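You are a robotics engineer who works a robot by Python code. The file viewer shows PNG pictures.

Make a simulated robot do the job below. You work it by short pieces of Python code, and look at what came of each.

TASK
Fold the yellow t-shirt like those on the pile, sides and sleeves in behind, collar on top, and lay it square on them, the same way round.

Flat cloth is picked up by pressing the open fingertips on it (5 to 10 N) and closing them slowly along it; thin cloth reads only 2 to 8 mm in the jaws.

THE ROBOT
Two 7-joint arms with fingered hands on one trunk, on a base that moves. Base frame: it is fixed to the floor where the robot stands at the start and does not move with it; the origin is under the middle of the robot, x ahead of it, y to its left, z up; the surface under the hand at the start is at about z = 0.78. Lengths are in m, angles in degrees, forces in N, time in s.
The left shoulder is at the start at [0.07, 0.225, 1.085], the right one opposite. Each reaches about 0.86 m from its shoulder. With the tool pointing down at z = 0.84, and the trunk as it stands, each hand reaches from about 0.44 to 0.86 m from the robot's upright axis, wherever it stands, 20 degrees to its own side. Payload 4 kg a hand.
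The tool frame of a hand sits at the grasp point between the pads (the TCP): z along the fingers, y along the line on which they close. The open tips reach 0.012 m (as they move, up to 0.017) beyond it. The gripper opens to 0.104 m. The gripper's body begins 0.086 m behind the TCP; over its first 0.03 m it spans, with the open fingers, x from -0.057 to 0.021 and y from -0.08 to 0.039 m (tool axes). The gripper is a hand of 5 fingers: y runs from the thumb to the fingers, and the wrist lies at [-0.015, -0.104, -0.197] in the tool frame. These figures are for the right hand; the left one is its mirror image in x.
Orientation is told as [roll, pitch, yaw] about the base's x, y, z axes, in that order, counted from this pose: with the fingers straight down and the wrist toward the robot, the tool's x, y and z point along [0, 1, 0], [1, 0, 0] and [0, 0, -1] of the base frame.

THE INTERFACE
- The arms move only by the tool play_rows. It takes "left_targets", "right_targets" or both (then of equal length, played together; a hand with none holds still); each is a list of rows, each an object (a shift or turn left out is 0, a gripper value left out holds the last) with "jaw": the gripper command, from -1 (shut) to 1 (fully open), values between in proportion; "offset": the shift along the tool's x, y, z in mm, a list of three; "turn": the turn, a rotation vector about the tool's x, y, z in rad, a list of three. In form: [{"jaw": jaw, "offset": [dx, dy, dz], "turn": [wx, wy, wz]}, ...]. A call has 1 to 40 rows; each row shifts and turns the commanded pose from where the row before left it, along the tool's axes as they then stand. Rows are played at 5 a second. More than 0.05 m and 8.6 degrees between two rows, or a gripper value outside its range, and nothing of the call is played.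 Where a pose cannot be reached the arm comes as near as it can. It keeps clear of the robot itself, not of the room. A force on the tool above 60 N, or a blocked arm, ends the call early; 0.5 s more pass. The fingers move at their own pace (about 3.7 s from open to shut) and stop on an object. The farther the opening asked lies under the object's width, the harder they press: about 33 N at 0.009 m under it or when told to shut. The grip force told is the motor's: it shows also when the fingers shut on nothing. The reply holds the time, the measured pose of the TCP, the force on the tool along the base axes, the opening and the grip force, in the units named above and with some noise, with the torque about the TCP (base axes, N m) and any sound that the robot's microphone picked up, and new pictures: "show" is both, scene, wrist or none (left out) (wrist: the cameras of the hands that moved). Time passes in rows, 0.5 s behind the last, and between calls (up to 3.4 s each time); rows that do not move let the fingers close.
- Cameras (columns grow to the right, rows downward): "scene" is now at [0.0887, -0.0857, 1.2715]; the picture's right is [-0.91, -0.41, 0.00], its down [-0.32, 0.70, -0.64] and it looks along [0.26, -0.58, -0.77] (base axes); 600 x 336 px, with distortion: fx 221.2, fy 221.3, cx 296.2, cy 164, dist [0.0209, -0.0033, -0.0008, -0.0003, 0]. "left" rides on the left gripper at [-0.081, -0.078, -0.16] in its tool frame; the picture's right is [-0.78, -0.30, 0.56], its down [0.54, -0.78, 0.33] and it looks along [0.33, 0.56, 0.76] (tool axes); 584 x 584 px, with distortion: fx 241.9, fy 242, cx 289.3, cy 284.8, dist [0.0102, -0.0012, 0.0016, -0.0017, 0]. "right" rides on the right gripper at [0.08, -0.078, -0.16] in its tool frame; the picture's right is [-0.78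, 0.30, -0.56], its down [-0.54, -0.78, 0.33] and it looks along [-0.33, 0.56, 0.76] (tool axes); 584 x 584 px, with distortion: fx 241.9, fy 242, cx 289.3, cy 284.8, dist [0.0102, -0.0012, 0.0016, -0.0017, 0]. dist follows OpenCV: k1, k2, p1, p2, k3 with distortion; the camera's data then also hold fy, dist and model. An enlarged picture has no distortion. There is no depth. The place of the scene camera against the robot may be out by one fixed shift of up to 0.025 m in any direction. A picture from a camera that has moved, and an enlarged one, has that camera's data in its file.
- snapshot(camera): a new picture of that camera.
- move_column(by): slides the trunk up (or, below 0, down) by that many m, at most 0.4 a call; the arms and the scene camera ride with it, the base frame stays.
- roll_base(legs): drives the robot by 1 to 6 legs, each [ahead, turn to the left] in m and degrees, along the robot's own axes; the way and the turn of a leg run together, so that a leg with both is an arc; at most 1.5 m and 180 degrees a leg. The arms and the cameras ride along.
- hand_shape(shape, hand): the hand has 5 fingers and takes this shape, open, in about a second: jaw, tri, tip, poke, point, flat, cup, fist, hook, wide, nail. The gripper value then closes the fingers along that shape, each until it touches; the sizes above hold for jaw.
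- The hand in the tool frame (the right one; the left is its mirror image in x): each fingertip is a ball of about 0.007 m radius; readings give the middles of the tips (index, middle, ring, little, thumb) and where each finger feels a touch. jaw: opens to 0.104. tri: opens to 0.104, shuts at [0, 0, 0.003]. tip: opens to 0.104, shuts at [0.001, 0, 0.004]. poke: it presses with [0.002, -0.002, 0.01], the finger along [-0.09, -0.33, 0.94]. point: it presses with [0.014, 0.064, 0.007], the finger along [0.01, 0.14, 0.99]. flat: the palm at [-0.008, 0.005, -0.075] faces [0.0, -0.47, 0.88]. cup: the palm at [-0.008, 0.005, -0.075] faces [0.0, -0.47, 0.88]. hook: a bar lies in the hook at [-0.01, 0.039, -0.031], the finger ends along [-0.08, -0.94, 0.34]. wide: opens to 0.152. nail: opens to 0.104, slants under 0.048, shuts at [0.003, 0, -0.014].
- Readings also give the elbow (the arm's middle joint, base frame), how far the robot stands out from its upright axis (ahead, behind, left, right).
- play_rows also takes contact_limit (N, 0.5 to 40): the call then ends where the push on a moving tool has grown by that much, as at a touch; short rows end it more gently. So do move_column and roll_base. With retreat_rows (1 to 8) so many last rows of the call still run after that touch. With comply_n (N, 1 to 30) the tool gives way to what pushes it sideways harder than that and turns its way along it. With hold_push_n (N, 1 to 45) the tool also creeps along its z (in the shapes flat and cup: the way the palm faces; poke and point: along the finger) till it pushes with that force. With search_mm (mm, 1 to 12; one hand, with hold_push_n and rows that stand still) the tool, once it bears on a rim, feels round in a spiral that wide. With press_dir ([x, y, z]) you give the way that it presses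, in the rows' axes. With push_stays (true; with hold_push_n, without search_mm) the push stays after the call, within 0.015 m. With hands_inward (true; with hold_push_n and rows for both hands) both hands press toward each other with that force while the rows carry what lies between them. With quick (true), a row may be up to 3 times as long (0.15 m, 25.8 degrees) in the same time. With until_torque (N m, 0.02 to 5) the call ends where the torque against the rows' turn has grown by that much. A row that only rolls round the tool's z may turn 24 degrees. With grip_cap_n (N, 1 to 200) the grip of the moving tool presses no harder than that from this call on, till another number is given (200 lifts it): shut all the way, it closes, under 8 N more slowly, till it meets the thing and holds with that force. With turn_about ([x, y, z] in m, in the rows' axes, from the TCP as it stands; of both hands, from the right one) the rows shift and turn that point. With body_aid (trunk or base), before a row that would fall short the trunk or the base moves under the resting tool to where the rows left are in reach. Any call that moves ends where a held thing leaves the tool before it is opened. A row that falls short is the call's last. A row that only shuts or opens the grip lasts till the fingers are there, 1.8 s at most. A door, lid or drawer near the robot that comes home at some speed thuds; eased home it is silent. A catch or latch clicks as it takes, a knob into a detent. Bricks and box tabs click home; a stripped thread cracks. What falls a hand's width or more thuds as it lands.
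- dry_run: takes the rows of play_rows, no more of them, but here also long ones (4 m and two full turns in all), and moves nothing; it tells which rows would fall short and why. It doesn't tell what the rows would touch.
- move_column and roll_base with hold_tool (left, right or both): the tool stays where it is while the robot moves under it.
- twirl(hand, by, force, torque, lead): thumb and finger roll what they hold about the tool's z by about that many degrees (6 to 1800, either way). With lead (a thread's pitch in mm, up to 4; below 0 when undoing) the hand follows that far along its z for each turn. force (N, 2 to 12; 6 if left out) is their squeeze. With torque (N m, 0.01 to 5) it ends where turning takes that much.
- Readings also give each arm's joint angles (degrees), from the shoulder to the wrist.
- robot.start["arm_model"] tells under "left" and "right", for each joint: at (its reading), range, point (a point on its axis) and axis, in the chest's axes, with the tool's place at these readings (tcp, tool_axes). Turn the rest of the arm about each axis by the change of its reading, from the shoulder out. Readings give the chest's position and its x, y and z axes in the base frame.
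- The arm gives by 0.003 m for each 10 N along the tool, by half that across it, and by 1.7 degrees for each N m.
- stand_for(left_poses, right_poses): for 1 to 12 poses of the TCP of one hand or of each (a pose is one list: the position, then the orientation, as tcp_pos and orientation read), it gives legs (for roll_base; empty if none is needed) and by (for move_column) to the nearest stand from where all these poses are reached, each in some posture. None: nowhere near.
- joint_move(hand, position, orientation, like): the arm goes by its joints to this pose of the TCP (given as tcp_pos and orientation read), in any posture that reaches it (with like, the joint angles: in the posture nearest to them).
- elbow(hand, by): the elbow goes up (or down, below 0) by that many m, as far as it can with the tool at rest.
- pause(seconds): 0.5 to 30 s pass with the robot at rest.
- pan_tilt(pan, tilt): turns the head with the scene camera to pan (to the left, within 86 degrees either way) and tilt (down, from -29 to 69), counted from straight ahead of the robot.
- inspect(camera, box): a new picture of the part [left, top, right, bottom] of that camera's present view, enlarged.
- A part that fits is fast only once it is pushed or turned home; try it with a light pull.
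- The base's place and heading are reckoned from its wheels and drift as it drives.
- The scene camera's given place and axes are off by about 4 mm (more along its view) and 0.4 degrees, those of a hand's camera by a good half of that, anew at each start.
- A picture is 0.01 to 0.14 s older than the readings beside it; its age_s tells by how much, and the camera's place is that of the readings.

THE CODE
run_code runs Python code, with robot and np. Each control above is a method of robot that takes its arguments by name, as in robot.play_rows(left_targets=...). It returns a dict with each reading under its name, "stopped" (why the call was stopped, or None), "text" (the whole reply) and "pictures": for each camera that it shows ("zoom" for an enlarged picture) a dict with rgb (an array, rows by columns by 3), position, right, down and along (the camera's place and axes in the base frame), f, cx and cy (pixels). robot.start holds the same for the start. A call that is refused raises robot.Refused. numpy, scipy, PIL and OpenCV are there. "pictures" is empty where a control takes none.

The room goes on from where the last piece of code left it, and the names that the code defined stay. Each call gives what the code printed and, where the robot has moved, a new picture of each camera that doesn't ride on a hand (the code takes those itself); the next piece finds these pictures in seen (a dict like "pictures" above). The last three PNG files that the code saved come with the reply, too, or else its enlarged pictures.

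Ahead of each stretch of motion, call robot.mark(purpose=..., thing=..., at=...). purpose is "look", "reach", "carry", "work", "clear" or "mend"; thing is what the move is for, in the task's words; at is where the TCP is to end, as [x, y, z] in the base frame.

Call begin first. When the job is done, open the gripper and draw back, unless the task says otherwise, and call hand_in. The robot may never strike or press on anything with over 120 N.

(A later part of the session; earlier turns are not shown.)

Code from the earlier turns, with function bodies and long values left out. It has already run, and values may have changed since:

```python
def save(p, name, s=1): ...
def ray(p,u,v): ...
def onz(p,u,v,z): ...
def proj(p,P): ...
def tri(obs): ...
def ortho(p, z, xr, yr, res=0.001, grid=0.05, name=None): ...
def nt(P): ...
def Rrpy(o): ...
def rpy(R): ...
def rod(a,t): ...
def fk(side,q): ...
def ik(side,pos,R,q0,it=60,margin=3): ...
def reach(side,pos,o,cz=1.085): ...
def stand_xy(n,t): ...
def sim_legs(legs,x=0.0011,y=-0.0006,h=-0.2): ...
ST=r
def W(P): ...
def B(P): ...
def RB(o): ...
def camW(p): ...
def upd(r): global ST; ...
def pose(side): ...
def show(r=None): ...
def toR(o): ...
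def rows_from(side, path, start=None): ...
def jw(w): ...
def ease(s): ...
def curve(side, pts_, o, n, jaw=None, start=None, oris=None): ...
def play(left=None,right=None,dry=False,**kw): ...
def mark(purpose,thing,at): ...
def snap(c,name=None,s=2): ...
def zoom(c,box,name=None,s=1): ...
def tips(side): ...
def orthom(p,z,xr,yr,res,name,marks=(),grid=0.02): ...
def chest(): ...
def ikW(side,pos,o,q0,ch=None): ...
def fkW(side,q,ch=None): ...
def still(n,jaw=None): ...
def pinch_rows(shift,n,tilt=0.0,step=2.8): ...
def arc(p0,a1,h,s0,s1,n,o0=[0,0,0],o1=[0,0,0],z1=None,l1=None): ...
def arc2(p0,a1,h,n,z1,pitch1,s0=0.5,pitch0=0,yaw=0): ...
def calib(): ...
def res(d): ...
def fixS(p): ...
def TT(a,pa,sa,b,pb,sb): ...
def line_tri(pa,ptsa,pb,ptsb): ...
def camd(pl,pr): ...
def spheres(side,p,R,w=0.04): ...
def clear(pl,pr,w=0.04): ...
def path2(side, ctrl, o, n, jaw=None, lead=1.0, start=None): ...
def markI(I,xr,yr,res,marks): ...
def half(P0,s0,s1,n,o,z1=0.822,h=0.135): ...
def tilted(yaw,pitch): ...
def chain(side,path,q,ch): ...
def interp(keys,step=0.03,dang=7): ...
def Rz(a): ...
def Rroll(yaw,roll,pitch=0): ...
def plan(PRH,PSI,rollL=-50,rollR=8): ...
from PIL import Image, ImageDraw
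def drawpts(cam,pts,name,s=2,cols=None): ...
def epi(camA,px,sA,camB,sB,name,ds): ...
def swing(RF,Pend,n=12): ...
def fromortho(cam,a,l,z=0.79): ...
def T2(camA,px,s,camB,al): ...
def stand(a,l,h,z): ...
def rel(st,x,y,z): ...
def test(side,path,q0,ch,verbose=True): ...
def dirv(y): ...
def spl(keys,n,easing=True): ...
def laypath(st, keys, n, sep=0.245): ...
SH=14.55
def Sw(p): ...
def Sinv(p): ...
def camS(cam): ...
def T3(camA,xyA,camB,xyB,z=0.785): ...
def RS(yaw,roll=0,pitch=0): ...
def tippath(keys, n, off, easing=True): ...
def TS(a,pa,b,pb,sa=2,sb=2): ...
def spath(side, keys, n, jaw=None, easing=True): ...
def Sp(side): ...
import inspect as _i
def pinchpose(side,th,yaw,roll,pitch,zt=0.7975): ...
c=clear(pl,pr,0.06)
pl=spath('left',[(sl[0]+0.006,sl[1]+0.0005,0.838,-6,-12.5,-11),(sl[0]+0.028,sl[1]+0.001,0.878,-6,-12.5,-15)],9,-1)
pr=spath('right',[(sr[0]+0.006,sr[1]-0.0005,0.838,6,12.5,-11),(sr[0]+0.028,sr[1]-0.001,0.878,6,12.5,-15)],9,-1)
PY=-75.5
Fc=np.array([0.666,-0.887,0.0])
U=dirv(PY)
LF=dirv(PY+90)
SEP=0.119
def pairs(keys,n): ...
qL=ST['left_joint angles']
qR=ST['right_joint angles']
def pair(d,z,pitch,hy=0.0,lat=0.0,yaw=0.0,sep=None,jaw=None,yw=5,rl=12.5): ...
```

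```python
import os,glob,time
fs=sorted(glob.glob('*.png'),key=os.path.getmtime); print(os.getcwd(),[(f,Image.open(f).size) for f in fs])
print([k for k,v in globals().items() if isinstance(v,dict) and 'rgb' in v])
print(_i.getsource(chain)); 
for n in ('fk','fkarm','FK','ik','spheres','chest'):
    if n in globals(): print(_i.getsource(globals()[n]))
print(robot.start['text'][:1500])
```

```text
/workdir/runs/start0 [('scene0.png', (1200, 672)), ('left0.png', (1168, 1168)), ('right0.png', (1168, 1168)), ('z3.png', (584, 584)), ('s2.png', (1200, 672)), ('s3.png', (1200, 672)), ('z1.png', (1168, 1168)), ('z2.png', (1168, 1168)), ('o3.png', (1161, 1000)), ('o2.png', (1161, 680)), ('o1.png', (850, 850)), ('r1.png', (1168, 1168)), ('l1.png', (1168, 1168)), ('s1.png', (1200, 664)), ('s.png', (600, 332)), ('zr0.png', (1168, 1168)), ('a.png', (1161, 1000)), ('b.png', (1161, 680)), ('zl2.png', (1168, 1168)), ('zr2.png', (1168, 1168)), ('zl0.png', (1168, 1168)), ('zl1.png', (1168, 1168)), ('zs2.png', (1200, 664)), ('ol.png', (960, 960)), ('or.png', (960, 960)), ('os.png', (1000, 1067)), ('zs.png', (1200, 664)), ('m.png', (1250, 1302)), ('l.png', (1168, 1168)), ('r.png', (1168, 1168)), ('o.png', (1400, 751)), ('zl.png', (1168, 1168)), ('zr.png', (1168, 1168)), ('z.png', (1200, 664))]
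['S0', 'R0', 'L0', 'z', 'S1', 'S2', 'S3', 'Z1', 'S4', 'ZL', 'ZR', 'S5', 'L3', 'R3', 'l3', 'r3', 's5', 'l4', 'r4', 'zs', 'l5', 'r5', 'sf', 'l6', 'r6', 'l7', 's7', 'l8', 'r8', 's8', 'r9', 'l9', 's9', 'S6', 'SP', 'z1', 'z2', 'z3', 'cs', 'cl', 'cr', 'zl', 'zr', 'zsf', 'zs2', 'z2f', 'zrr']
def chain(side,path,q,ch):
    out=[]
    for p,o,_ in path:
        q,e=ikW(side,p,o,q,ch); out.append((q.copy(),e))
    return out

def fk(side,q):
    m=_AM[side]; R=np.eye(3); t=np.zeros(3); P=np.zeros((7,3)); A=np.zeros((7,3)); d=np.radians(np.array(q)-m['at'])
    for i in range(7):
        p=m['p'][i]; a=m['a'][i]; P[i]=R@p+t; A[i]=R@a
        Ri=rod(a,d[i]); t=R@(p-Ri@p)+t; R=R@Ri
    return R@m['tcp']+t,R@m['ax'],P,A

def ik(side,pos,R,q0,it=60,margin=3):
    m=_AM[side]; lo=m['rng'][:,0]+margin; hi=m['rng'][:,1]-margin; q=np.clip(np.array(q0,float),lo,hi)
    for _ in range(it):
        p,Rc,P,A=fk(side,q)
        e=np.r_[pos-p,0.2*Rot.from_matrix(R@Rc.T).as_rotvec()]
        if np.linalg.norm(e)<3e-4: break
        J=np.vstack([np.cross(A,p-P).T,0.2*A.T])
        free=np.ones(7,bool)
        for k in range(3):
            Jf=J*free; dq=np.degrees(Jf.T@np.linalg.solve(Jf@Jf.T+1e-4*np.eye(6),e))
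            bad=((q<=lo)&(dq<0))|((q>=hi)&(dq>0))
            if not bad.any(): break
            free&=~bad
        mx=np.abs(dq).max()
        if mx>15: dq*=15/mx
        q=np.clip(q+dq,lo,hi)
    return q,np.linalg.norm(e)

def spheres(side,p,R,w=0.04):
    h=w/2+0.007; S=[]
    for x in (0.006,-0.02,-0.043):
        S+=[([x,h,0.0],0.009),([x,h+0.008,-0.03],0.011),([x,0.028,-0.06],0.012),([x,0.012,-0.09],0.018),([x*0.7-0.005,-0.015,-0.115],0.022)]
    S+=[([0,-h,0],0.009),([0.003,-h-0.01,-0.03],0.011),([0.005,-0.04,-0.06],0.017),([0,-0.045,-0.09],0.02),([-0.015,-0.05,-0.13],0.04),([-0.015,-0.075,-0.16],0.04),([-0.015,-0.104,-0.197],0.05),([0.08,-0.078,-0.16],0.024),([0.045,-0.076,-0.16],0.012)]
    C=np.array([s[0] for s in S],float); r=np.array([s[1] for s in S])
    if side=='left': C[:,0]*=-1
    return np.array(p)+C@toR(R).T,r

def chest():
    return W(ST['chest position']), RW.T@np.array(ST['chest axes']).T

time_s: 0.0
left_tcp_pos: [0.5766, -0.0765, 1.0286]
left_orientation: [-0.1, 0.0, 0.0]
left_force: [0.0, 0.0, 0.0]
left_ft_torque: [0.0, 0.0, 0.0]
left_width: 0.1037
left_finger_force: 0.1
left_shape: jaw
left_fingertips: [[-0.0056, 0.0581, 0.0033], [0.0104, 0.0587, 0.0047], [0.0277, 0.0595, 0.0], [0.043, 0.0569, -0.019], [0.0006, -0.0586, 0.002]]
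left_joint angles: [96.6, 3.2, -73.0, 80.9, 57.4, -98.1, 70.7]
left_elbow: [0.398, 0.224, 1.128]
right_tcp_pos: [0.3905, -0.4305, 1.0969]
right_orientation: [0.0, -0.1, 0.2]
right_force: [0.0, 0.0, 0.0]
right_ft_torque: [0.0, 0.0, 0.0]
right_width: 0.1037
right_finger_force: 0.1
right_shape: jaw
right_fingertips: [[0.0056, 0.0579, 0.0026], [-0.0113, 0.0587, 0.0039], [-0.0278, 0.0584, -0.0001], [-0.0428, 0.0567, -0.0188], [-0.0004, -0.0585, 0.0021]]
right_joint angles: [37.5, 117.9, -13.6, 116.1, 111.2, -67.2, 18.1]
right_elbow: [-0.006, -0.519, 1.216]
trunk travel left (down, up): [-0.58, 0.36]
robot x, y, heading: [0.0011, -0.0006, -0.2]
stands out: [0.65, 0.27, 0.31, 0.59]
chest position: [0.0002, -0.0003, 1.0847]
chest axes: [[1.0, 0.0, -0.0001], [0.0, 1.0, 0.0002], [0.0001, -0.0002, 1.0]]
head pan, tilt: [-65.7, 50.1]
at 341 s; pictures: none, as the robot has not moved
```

View /workdir/runs/start0/scene0.png

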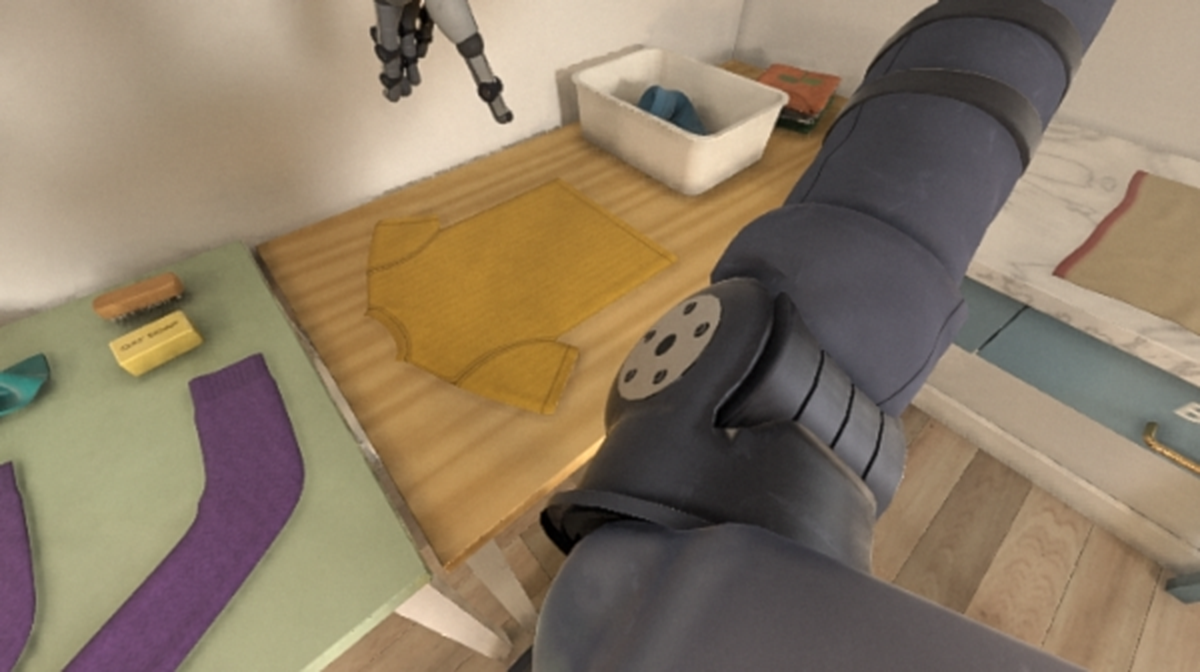

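View /workdir/runs/start0/s3.png

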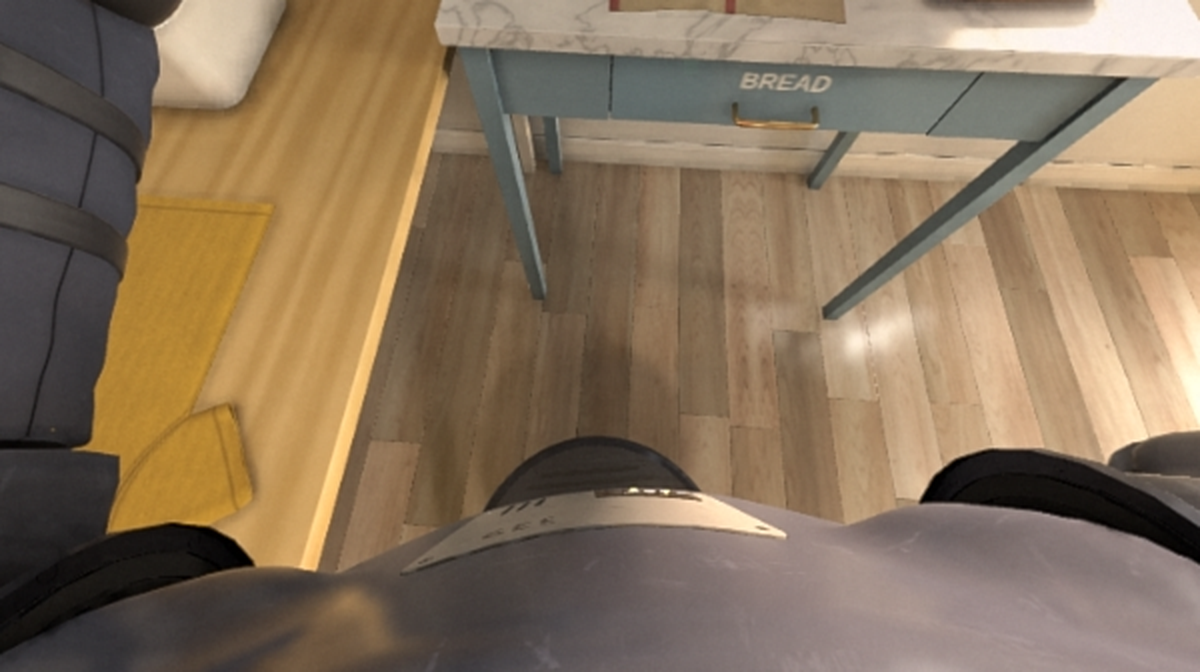

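View /workdir/runs/start0/z1.png

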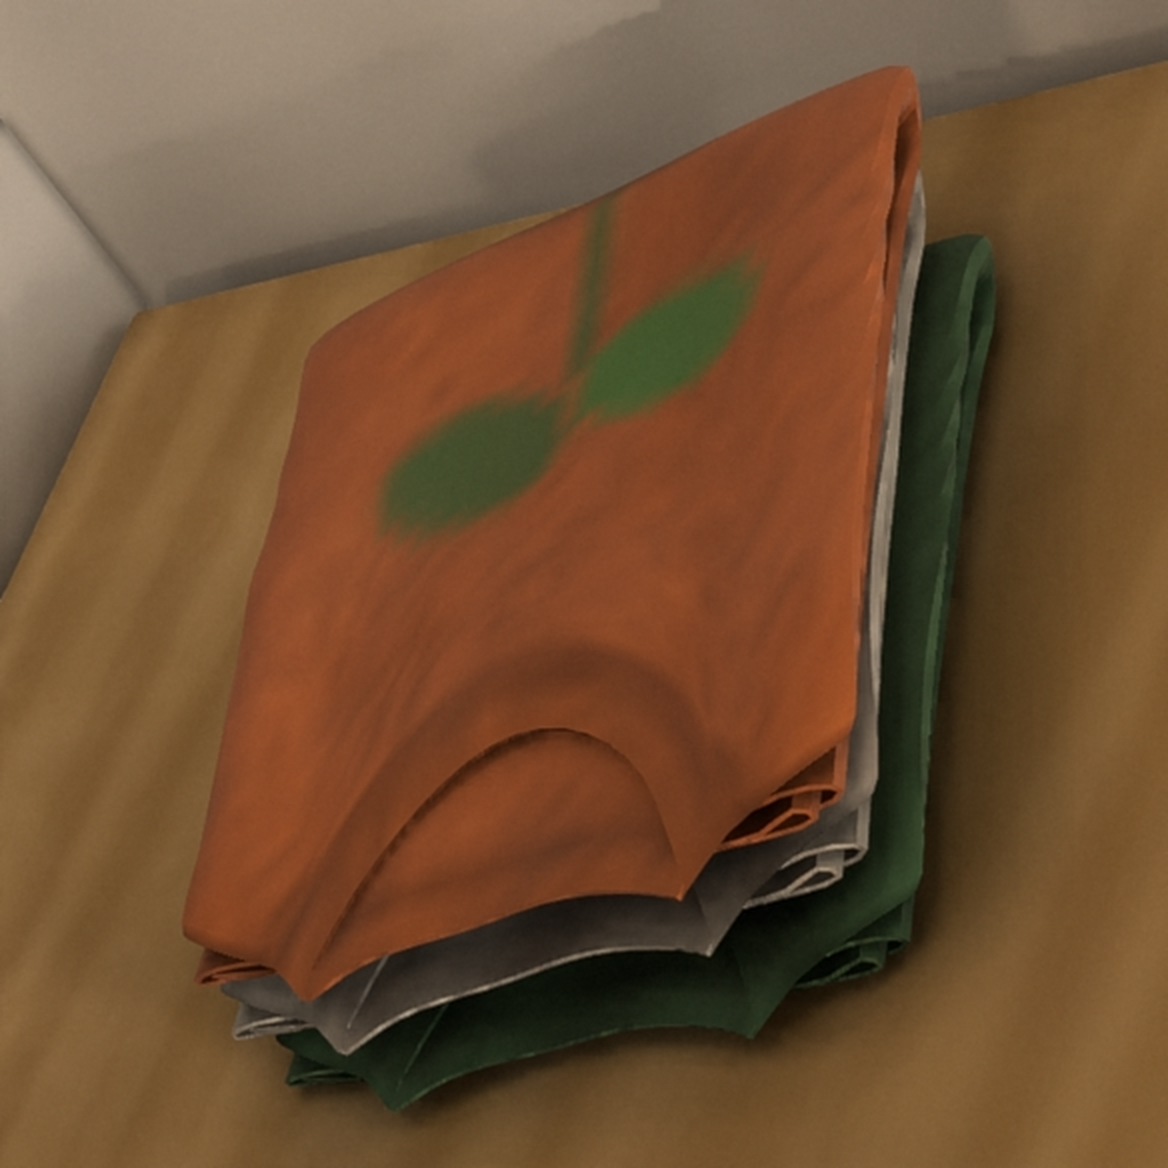

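View /workdir/runs/start0/s2.png

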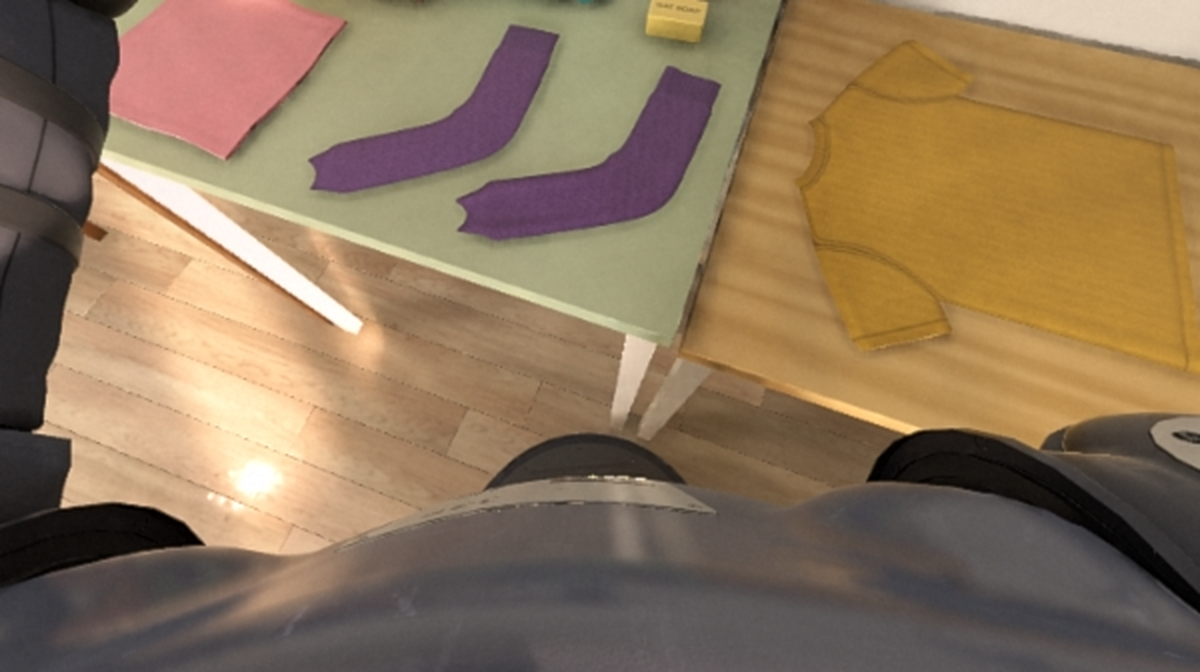

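```python
ims=[]
for k in ('S1','S2','S4','S5','S6','SP'):
    p=globals()[k]; print(k,p['rgb'].shape,np.round(p['position'],2),np.round(p['along'],2))
    ims.append(Image.fromarray(p['rgb'].astype(np.uint8)).resize((600,336)))
I=Image.new('RGB',(1200,336*3))
for i,m in enumerate(ims): I.paste(m,((i%2)*600,(i//2)*336))
I.save('m.png')
st=stand(0.15,-0.145,-61,1.12)
keys=[(0.28,1.08,-35,10),(0.12,1.06,-42,12),(0.015,0.99,-47,14),(0.035,0.945,-42,12),(0.08,0.90,-28,8),(0.112,0.865,-16,4),(0.135,0.865,-10,3)]
L,R=pairs(keys,30)
for s,P_,q in (('left',L,qL),('right',R,qR)):
    Q,E=test(s,P_,q,st)
    for i in (0,6,10,15,22,29):
        J=fk(s,Q[i])[2]; print(i,np.round(Q[i]),'elbow',np.round(st[0]+st[1]@J[3],3),'wrist',np.round(st[0]+st[1]@J[5],3))
```

```text
S1 (336, 600, 3) [ 0.06 -0.09  1.26] [ 0.04 -0.57 -0.82]
S2 (336, 600, 3) [ 0.12 -0.01  1.25] [ 0.36 -0.03 -0.93]
S4 (336, 600, 3) [-0.09 -0.44  1.25] [ 0.12 -0.34 -0.93]
S5 (336, 600, 3) [-0.03 -0.38  1.25] [ 0.32 -0.17 -0.93]
S6 (336, 600, 3) [ 0.27 -0.12  1.41] [ 0.61 -0.04 -0.79]
SP (332, 600, 3) [ 0.28 -0.14  1.42] [ 0.61 -0.04 -0.79]
left err [0.] margin [ 71.  37.   3.  25. 114.  80.  26.] qend [  99.   18. -144.   44.   -3.   23.  146.]
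0 [ 91.  61. -82. 106.  48. -35.  58.] elbow [ 0.711 -0.115  1.126] wrist [ 0.646 -0.415  1.172]
6 [ 84.  32. -81.  61.  35. -16.  57.] elbow [ 0.659 -0.274  1.094] wrist [ 0.679 -0.584  1.107]
10 [ 82.  17. -94.  33.  38.   2.  62.] elbow [ 0.603 -0.337  1.072] wrist [ 0.692 -0.63   1.017]
15 [  92.   19. -126.   42.   48.    5.   81.] elbow [ 0.617 -0.328  1.119] wrist [ 0.7   -0.609  1.016]
22 [  96.   16. -144.   40.   17.   16.  126.] elbow [ 0.607 -0.338  1.136] wrist [ 0.714 -0.602  1.014]
29 [  99.   18. -144.   44.   -3.   23.  146.] elbow [ 0.614 -0.329  1.154] wrist [ 0.717 -0.596  1.033]
right err [0.] margin [ 79.  19.  61.  27. 126.  36.  76.] qend [ 78.  -2. -82.  47.  38. -54.  72.]
0 [ 91.  10. -82.  97.  21. -79.  89.] elbow [ 0.111 -0.622  1.129] wrist [ 0.396 -0.507  1.172]
6 [ 86.   7. -85.  60.   9. -40.  86.] elbow [ 0.127 -0.614  1.098] wrist [ 0.43  -0.682  1.106]
10 [ 78.  -2. -83.  34.  -3. -24.  93.] elbow [ 0.171 -0.582  1.054] wrist [ 0.443 -0.727  1.017]
15 [ 78.  -0. -86.  43.  15. -35.  83.] elbow [ 0.162 -0.587  1.052] wrist [ 0.45  -0.698  1.016]
22 [ 77.  -2. -85.  43.  29. -45.  75.] elbow [ 0.172 -0.579  1.048] wrist [ 0.465 -0.679  1.014]
29 [ 78.  -2. -82.  47.  38. -54.  72.] elbow [ 0.172 -0.581  1.052] wrist [ 0.47  -0.668  1.033]
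at 341 s; pictures: m.png
```

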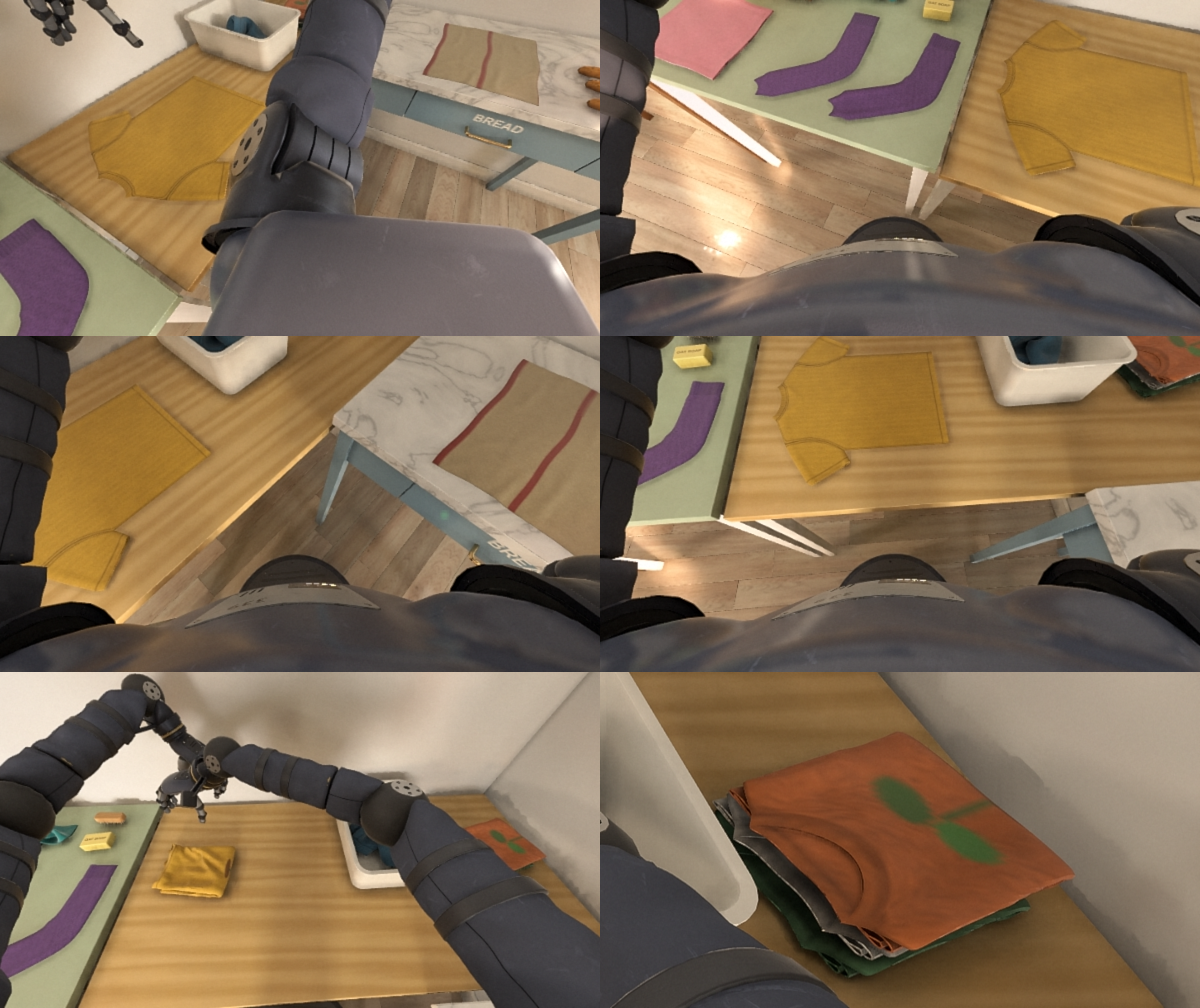

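```python
def pairW(m,yaw,pitch,hy=0,sep=None,yw=6,rl=12.5,jaw=None,dz=0):
    sep=sep or SEP; lf=dirv(yaw+90); m=np.array(m,float)
    return (m+lf*sep/2+[0,0,dz/2],Rroll(yaw+hy-yw,-rl,pitch),jaw),(m-lf*sep/2-[0,0,dz/2],Rroll(yaw+hy+yw,rl,pitch),jaw)
def pairnow():
    (a,Ra),(b,Rb)=pose('left'),pose('right'); d=a-b; yaw=np.degrees(np.arctan2(d[1],d[0]))-90
    ea,eb=rpy(Ra),rpy(Rb)
    return tuple((a+b)/2)+(yaw,(ea[1]+eb[1])/2,(ea[2]+eb[2])/2-yaw,np.hypot(d[0],d[1]),(eb[2]-ea[2])/2,(eb[0]-ea[0])/2)
def pairpath(keys,n,jaw=None):
    # keys: a,l,z,yaw,pitch,hy,sep,yw,rl
    P=[pairW(v[:3],v[3],v[4],v[5],v[6],v[7],v[8],jaw) for v in spl([pairnow()]+list(keys),n)]
    return [p[0] for p in P],[p[1] for p in P]
k0=pairnow(); print(np.round(k0,3))
sep=k0[6]
keys=[tuple(Sw((0.562,0.034,0.93)))+(SH+0.5,-20,-0.5,sep,6,12.5),tuple(Sw((0.615,0.048,1.01)))+(SH-1.5,-27,1,sep,6,12.5),tuple(Sw((0.665,0.07,1.085)))+(SH-5,-33,4,sep,6,12.5)]
pl,pr=pairpath(keys,18)
c=clear(pl,pr,0.02); print(c); assert c.min()>0.005
r=play(pl,pr,dry=True); assert 'every row is in reach' in r['text']
mark('carry','yellow t-shirt',pl[-1][0])
r=play(pl,pr)
for s in ('left','right'): print(ST[s+'_fingertips'])
cl=snap('left','l.png',2); cr=snap('right','r.png',2)
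z=fixS(zoom('scene',[180,20,400,230],'z.png',2))
```

```text
[  0.468   0.042   0.873  15.705 -14.65   -1.255   0.121   6.05   12.2  ]
[0.01  0.011 0.012 0.013 0.014 0.014 0.015 0.016 0.016 0.017 0.017 0.018
 0.018 0.019 0.019 0.02  0.02  0.02 ]
every row is in reach
left fingertips at the last pose, as now bent (base frame): [[0.477, -0.417, 1.085], [0.482, -0.401, 1.081], [0.483, -0.384, 1.079], [0.485, -0.366, 1.088], [0.461, -0.407, 1.074]]
right fingertips at the last pose, as now bent (base frame): [[0.445, -0.515, 1.086], [0.449, -0.536, 1.083], [0.443, -0.552, 1.081], [0.438, -0.569, 1.089], [0.43, -0.523, 1.074]]
t 345.3 stopped None
left pos [0.585  0.1733 1.085 ] rpy [-12.4 -33.    7.7] F [-0.1 -0.7 -1.3] w 0.0 gf 14.5 q [77.7, 56.4, -79.1, 125.7, 21.5, -55.5, 81.4] elb [0.19  0.442 1.165]
right pos [0.6045 0.0536 1.0861] rpy [ 12.5 -33.2  19.7] F [ 1.1 -0.2 -2.1] w 0.0 gf 13.7 q [84.6, 30.5, -87.4, 120.6, 16.0, -75.8, 93.7] elb [ 0.502 -0.37   1.177]
stops so far: 1
[[-0.0058, 0.005, 0.005], [0.011, 0.0041, 0.0048], [0.0268, -0.0006, 0.0006], [0.0428, 0.0017, -0.0116], [-0.0007, -0.0147, 0.0035]]
[[0.0109, 0.0024, 0.0044], [-0.011, 0.0044, 0.0048], [-0.0272, -0.0003, -0.0001], [-0.0419, 0.0014, -0.0119], [0.0003, -0.0159, 0.0038]]
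at 346 s; pictures: scene, l.png, r.png, z.png
```

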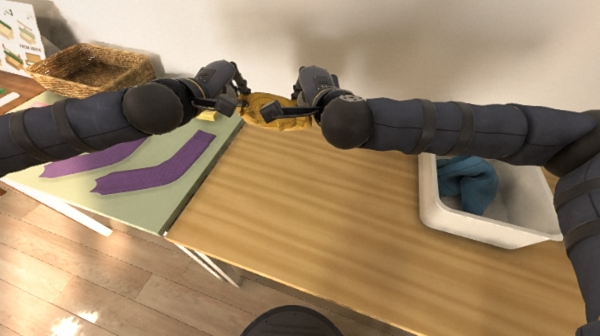

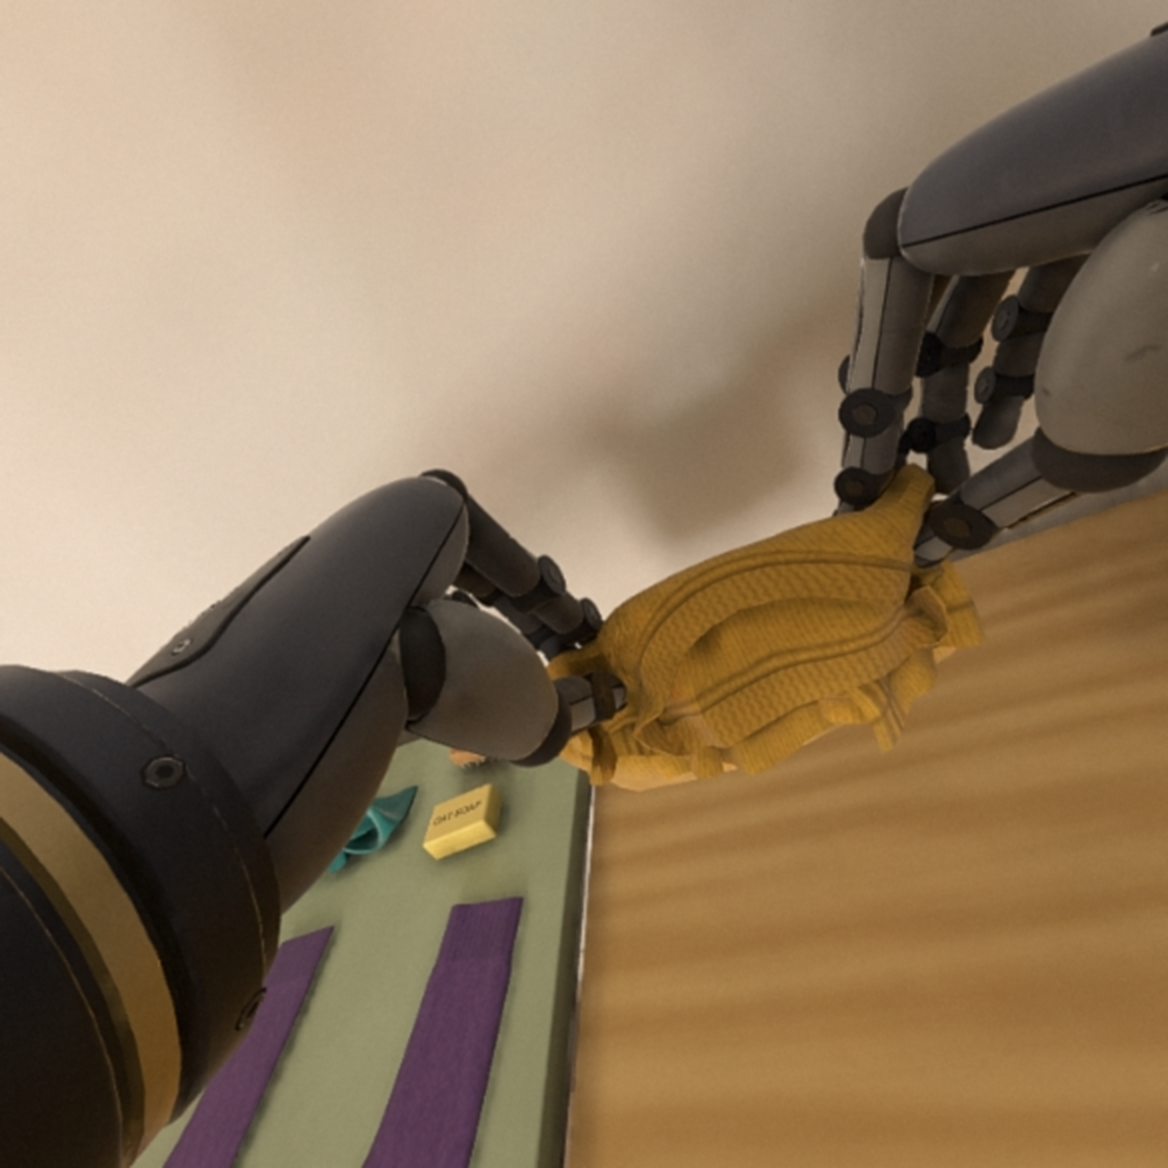

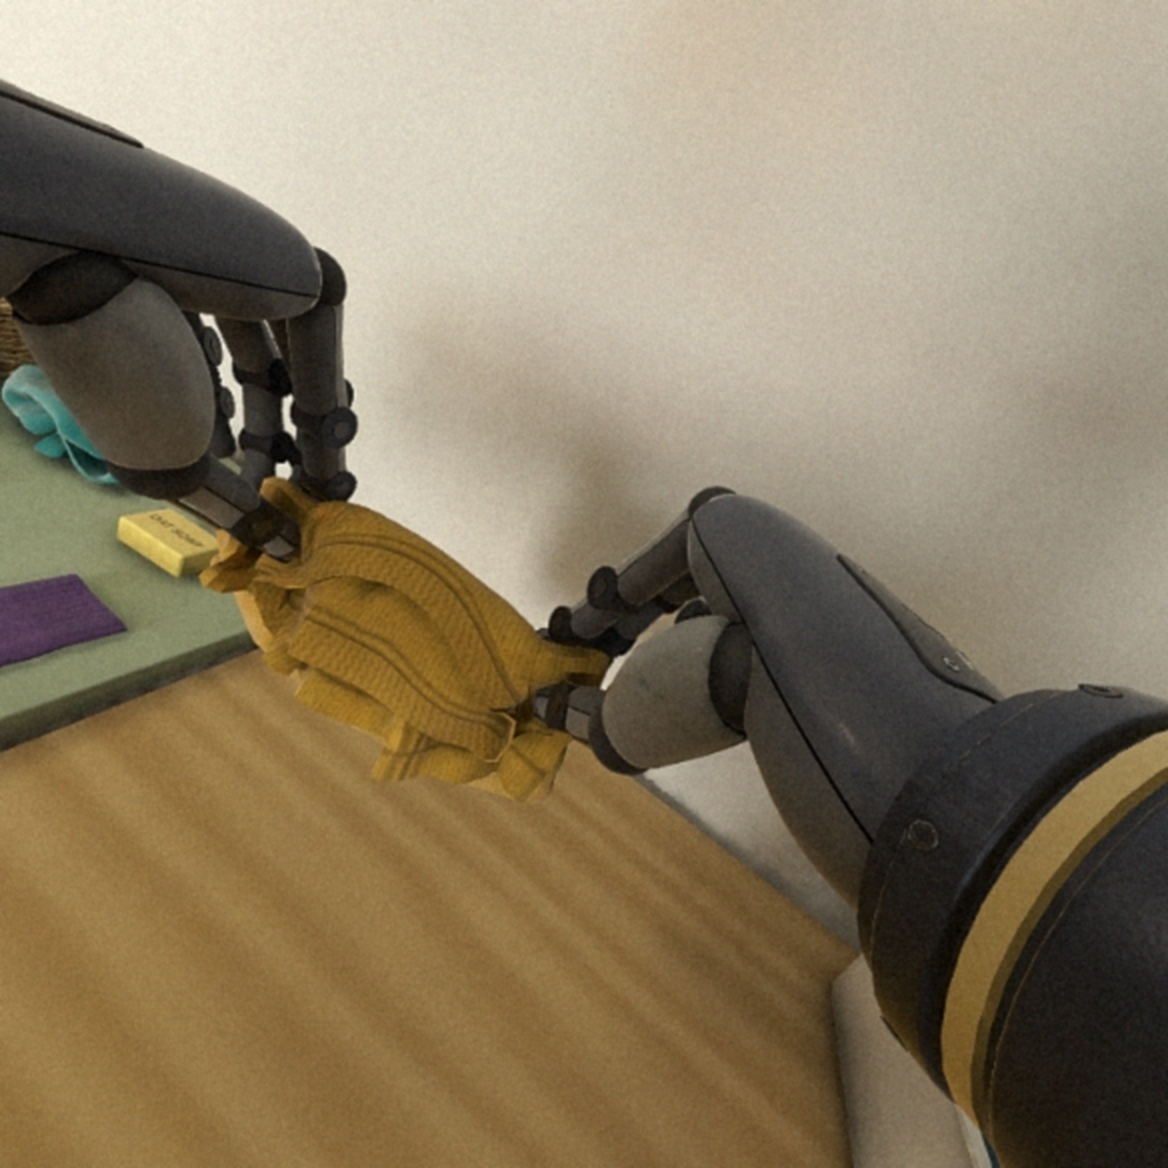

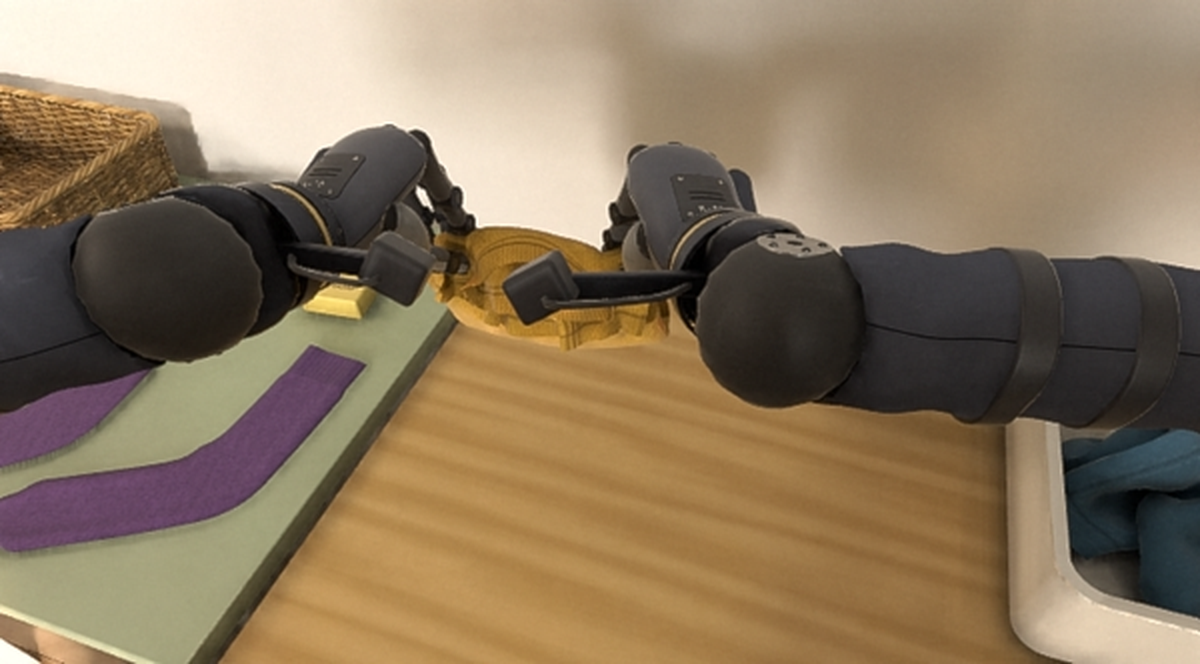

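```python
zl=zoom('left',[260,220,510,470],'zl.png',2); zr=zoom('right',[80,210,330,460],'zr.png',2)
zs=fixS(zoom('scene',[225,80,330,140],'z.png',2))
print(np.round(pairnow(),3), chest())
```

```text
[  0.595   0.113   1.086   9.232 -33.1     4.468   0.121   6.     12.45 ] (array([ 0.056 , -0.0977,  1.2039]), array([[ 0.968 , -0.2512,  0.0002],
       [ 0.2512,  0.968 ,  0.0002],
       [-0.0003, -0.0001,  1.    ]]))
at 346 s; pictures: zl.png, zr.png, z.png
```

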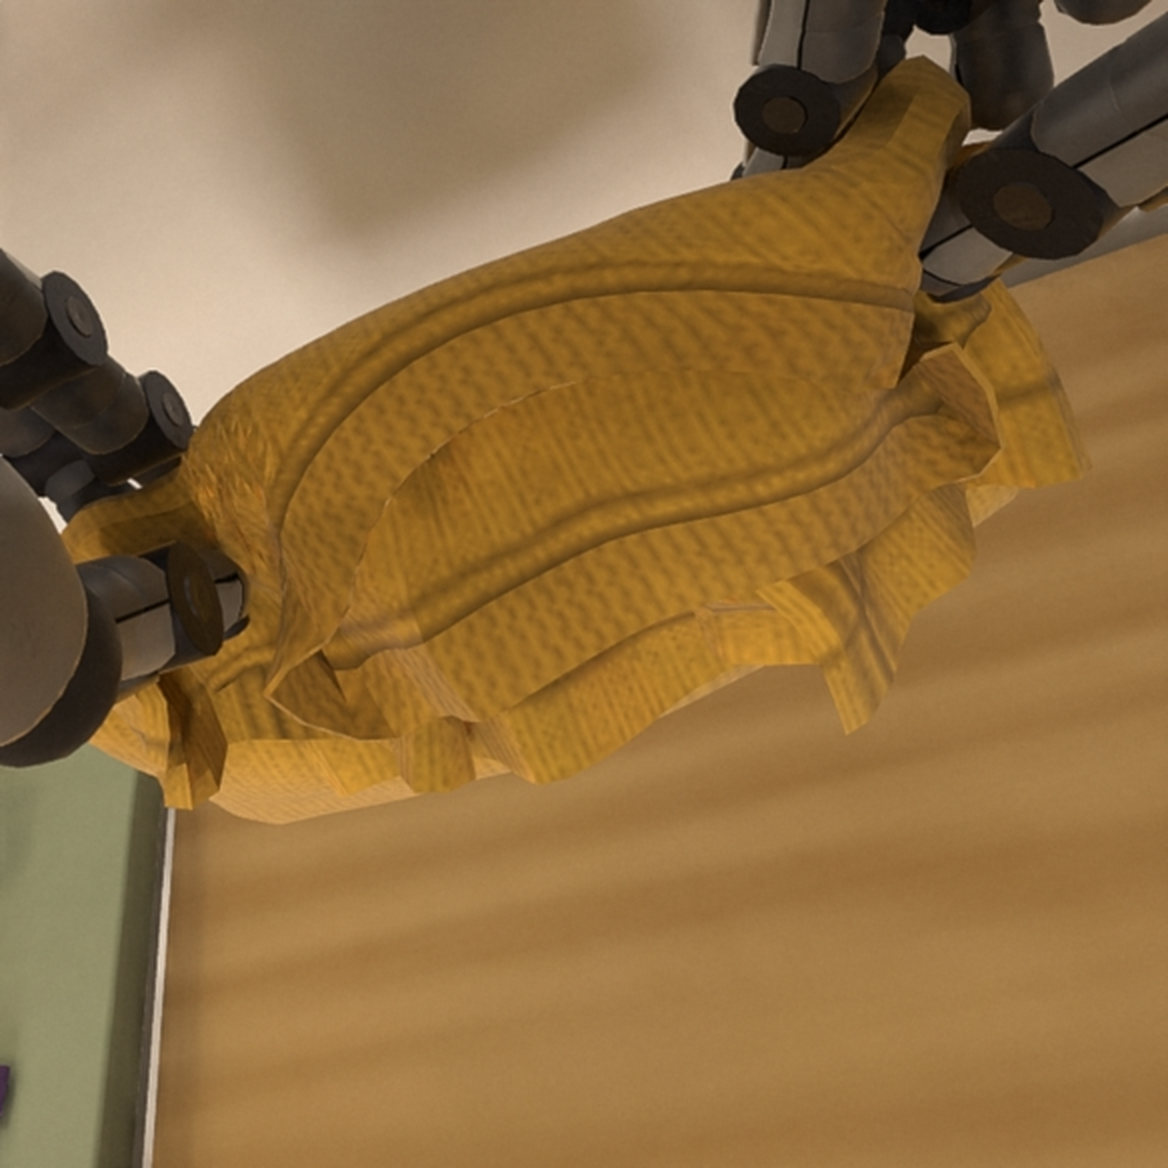

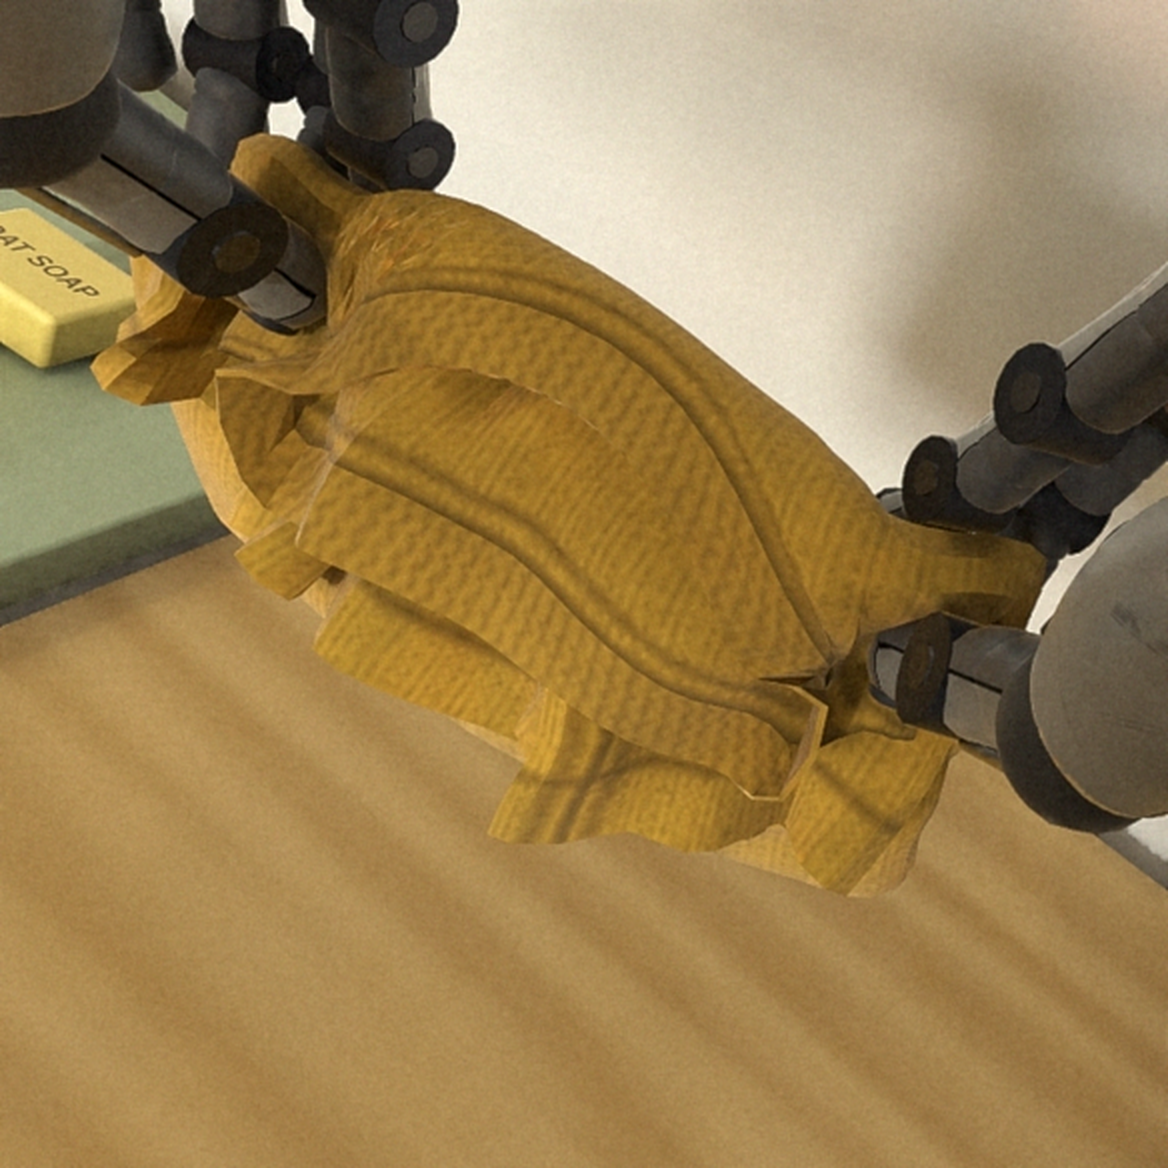

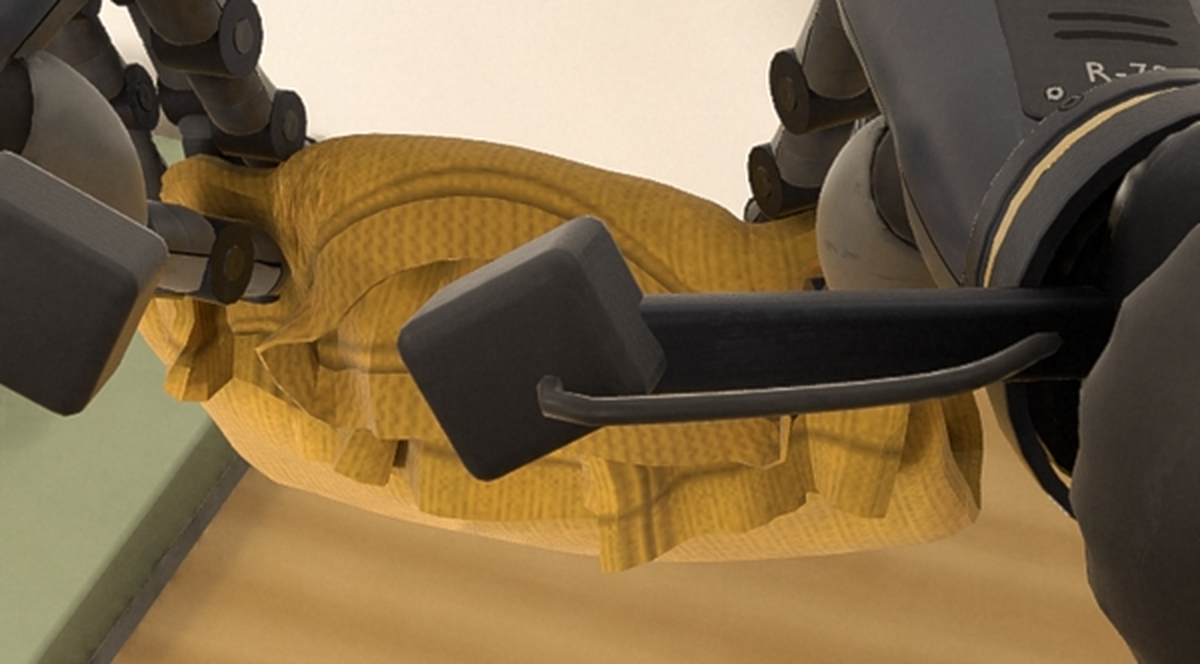

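```python
def relpair(X):
    k=pairnow(); d=np.array(X)-np.array(k[:3]); return np.round([d@dirv(k[3]),d@dirv(k[3]+90),d[2]],4)
for nm,a,pa,b,pb in [('L lr',zl,(262,822),zr,(232,532)),('L ls',zl,(262,822),zs,(268,478)),('L rs',zr,(232,532),zs,(268,478)),('R rs',zr,(892,890),zs,(968,531)),('R lr',zl,(1015,492),zr,(892,890)),('R ls',zl,(1015,492),zs,(968,531)),('hem tip lr',zl,(848,733),zr,(490,838)),('hem tip ls',zl,(848,733),zs,(603,570)),('neckL',zl,(268,697),zr,(217,372)),('neckR',zl,(998,447),zr,(778,798))]:
    X,e=TT(a,pa,2,b,pb,2); print(nm,relpair(X),e)
```

```text
L lr [ 0.0554  0.0969 -0.138 ] 0.0021
L ls [ 0.0283  0.0861 -0.1041] 0.001
L rs [ 0.0379  0.0878 -0.1169] 0.0044
R rs [ 0.0247 -0.0909 -0.0953] 0.0008
R lr [ 0.0376 -0.0939 -0.1135] 0.0025
R ls [ 0.0309 -0.09   -0.1047] 0.0035
hem tip lr [-0.0384 -0.0193 -0.0649] 0.0004
hem tip ls [-0.0447 -0.0174 -0.0534] 0.0015
neckL [-0.0232  0.0565 -0.0262] 0.0008
neckR [-0.0292 -0.0553 -0.0354] 0.0007
at 346 s; pictures: none, as the robot has not moved
```

```python
SEP=0.121
for h in (-58,-61,-64):
  for cz in (1.204,1.15):
   for hy in (8,14):
    st=stand(0.15,-0.143,h,cz)
    keys=[(0.28,1.08,-33,hy),(0.14,1.04,-38,hy),(0.05,0.975,-42,hy),(0.045,0.955,-41,hy),(0.085,0.91,-28,hy*0.7),(0.114,0.865,-16,hy*0.4),(0.137,0.862,-8,hy*0.3)]
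    L,R=pairs(keys,30)
    QL,EL=test('left',L,ST['left_joint angles'],st,False); QR,ER=test('right',R,ST['right_joint angles'],st,False)
    print(h,cz,hy,'L err',EL.max().round(3),'q4min',QL[:,3].min().round(),'at',QL[:,3].argmin(),'q6max',QL[:,5].max().round(),'| R err',ER.max().round(3),'q4min',QR[:,3].min().round(),'at',QR[:,3].argmin(),'q2min',QR[:,1].min().round())
```

```text
-58 1.204 8 L err 0.065 q4min 5.0 at 19 q6max 37.0 | R err 0.0 q4min 35.0 at 9 q2min -1.0
-58 1.204 14 L err 0.003 q4min 6.0 at 9 q6max 33.0 | R err 0.0 q4min 35.0 at 9 q2min -0.0
-58 1.15 8 L err 0.0 q4min 10.0 at 9 q6max 31.0 | R err 0.0 q4min 43.0 at 9 q2min 2.0
-58 1.15 14 L err 0.0 q4min 27.0 at 9 q6max 28.0 | R err 0.0 q4min 44.0 at 9 q2min 3.0
-61 1.204 8 L err 0.001 q4min 7.0 at 10 q6max 27.0 | R err 0.0 q4min 24.0 at 9 q2min -9.0
-61 1.204 14 L err 0.0 q4min 25.0 at 9 q6max 24.0 | R err 0.0 q4min 25.0 at 9 q2min -7.0
-61 1.15 8 L err 0.0 q4min 29.0 at 9 q6max 26.0 | R err 0.0 q4min 36.0 at 9 q2min -4.0
-61 1.15 14 L err 0.0 q4min 37.0 at 9 q6max 24.0 | R err 0.0 q4min 36.0 at 9 q2min -3.0
-64 1.204 8 L err 0.0 q4min 27.0 at 9 q6max 23.0 | R err 0.011 q4min 5.0 at 8 q2min -20.0
-64 1.204 14 L err 0.0 q4min 35.0 at 9 q6max 20.0 | R err 0.027 q4min 5.0 at 12 q2min -20.0
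-64 1.15 8 L err 0.0 q4min 38.0 at 9 q6max 22.0 | R err 0.0 q4min 25.0 at 9 q2min -11.0
-64 1.15 14 L err 0.0 q4min 44.0 at 9 q6max 20.0 | R err 0.0 q4min 26.0 at 9 q2min -10.0
at 346 s; pictures: none, as the robot has not moved
```

```python
cs=fixS(snap('scene'))
pts=[(a,l,0.78) for a in (0.28,) for l in np.arange(-0.3,0.36,0.05)]+[(0.53,-0.31,0.905),(0.92,-0.31,0.905),(0.53,-0.58,0.905),(0.95,0.35,0.78),(0.95,0,0.78),(0.6,0.35,0.78)]
I=Image.fromarray(cs['rgb'].astype(np.uint8)).resize((1800,1008),Image.BICUBIC); d=ImageDraw.Draw(I)
for u,v in proj(cs,np.array(pts)): d.ellipse([3*u-3,3*v-3,3*u+5,3*v+5],outline=(255,0,0),width=2)
I.save('s.png')
def sim_legs(p,h,legs):
    p=np.array(p,float)
    for s,t in legs:
        th=np.radians(t); ch=s*(np.sin(th/2)/(th/2) if t else 1)
        p=p+ch*dirv(h+t/2)[:2]; h+=t
    return p,h
b=W(list(ST['robot x, y, heading'][:2])+[0]); print(b)
for legs in ([[0.112,-75.5]],[[0.036,-29],[0.074,-46.5]]):
    p,h=sim_legs(b[:2],14.55,legs); print(p,h,np.hypot(*(p-[0.227,-0.427])))
```

```text
[ 0.06   -0.0966  0.    ]
[ 0.1556 -0.1376] -60.95 0.2981061522550369
[ 0.1525 -0.1406] -60.95 0.29596183335426157
at 346 s; pictures: s.png
```

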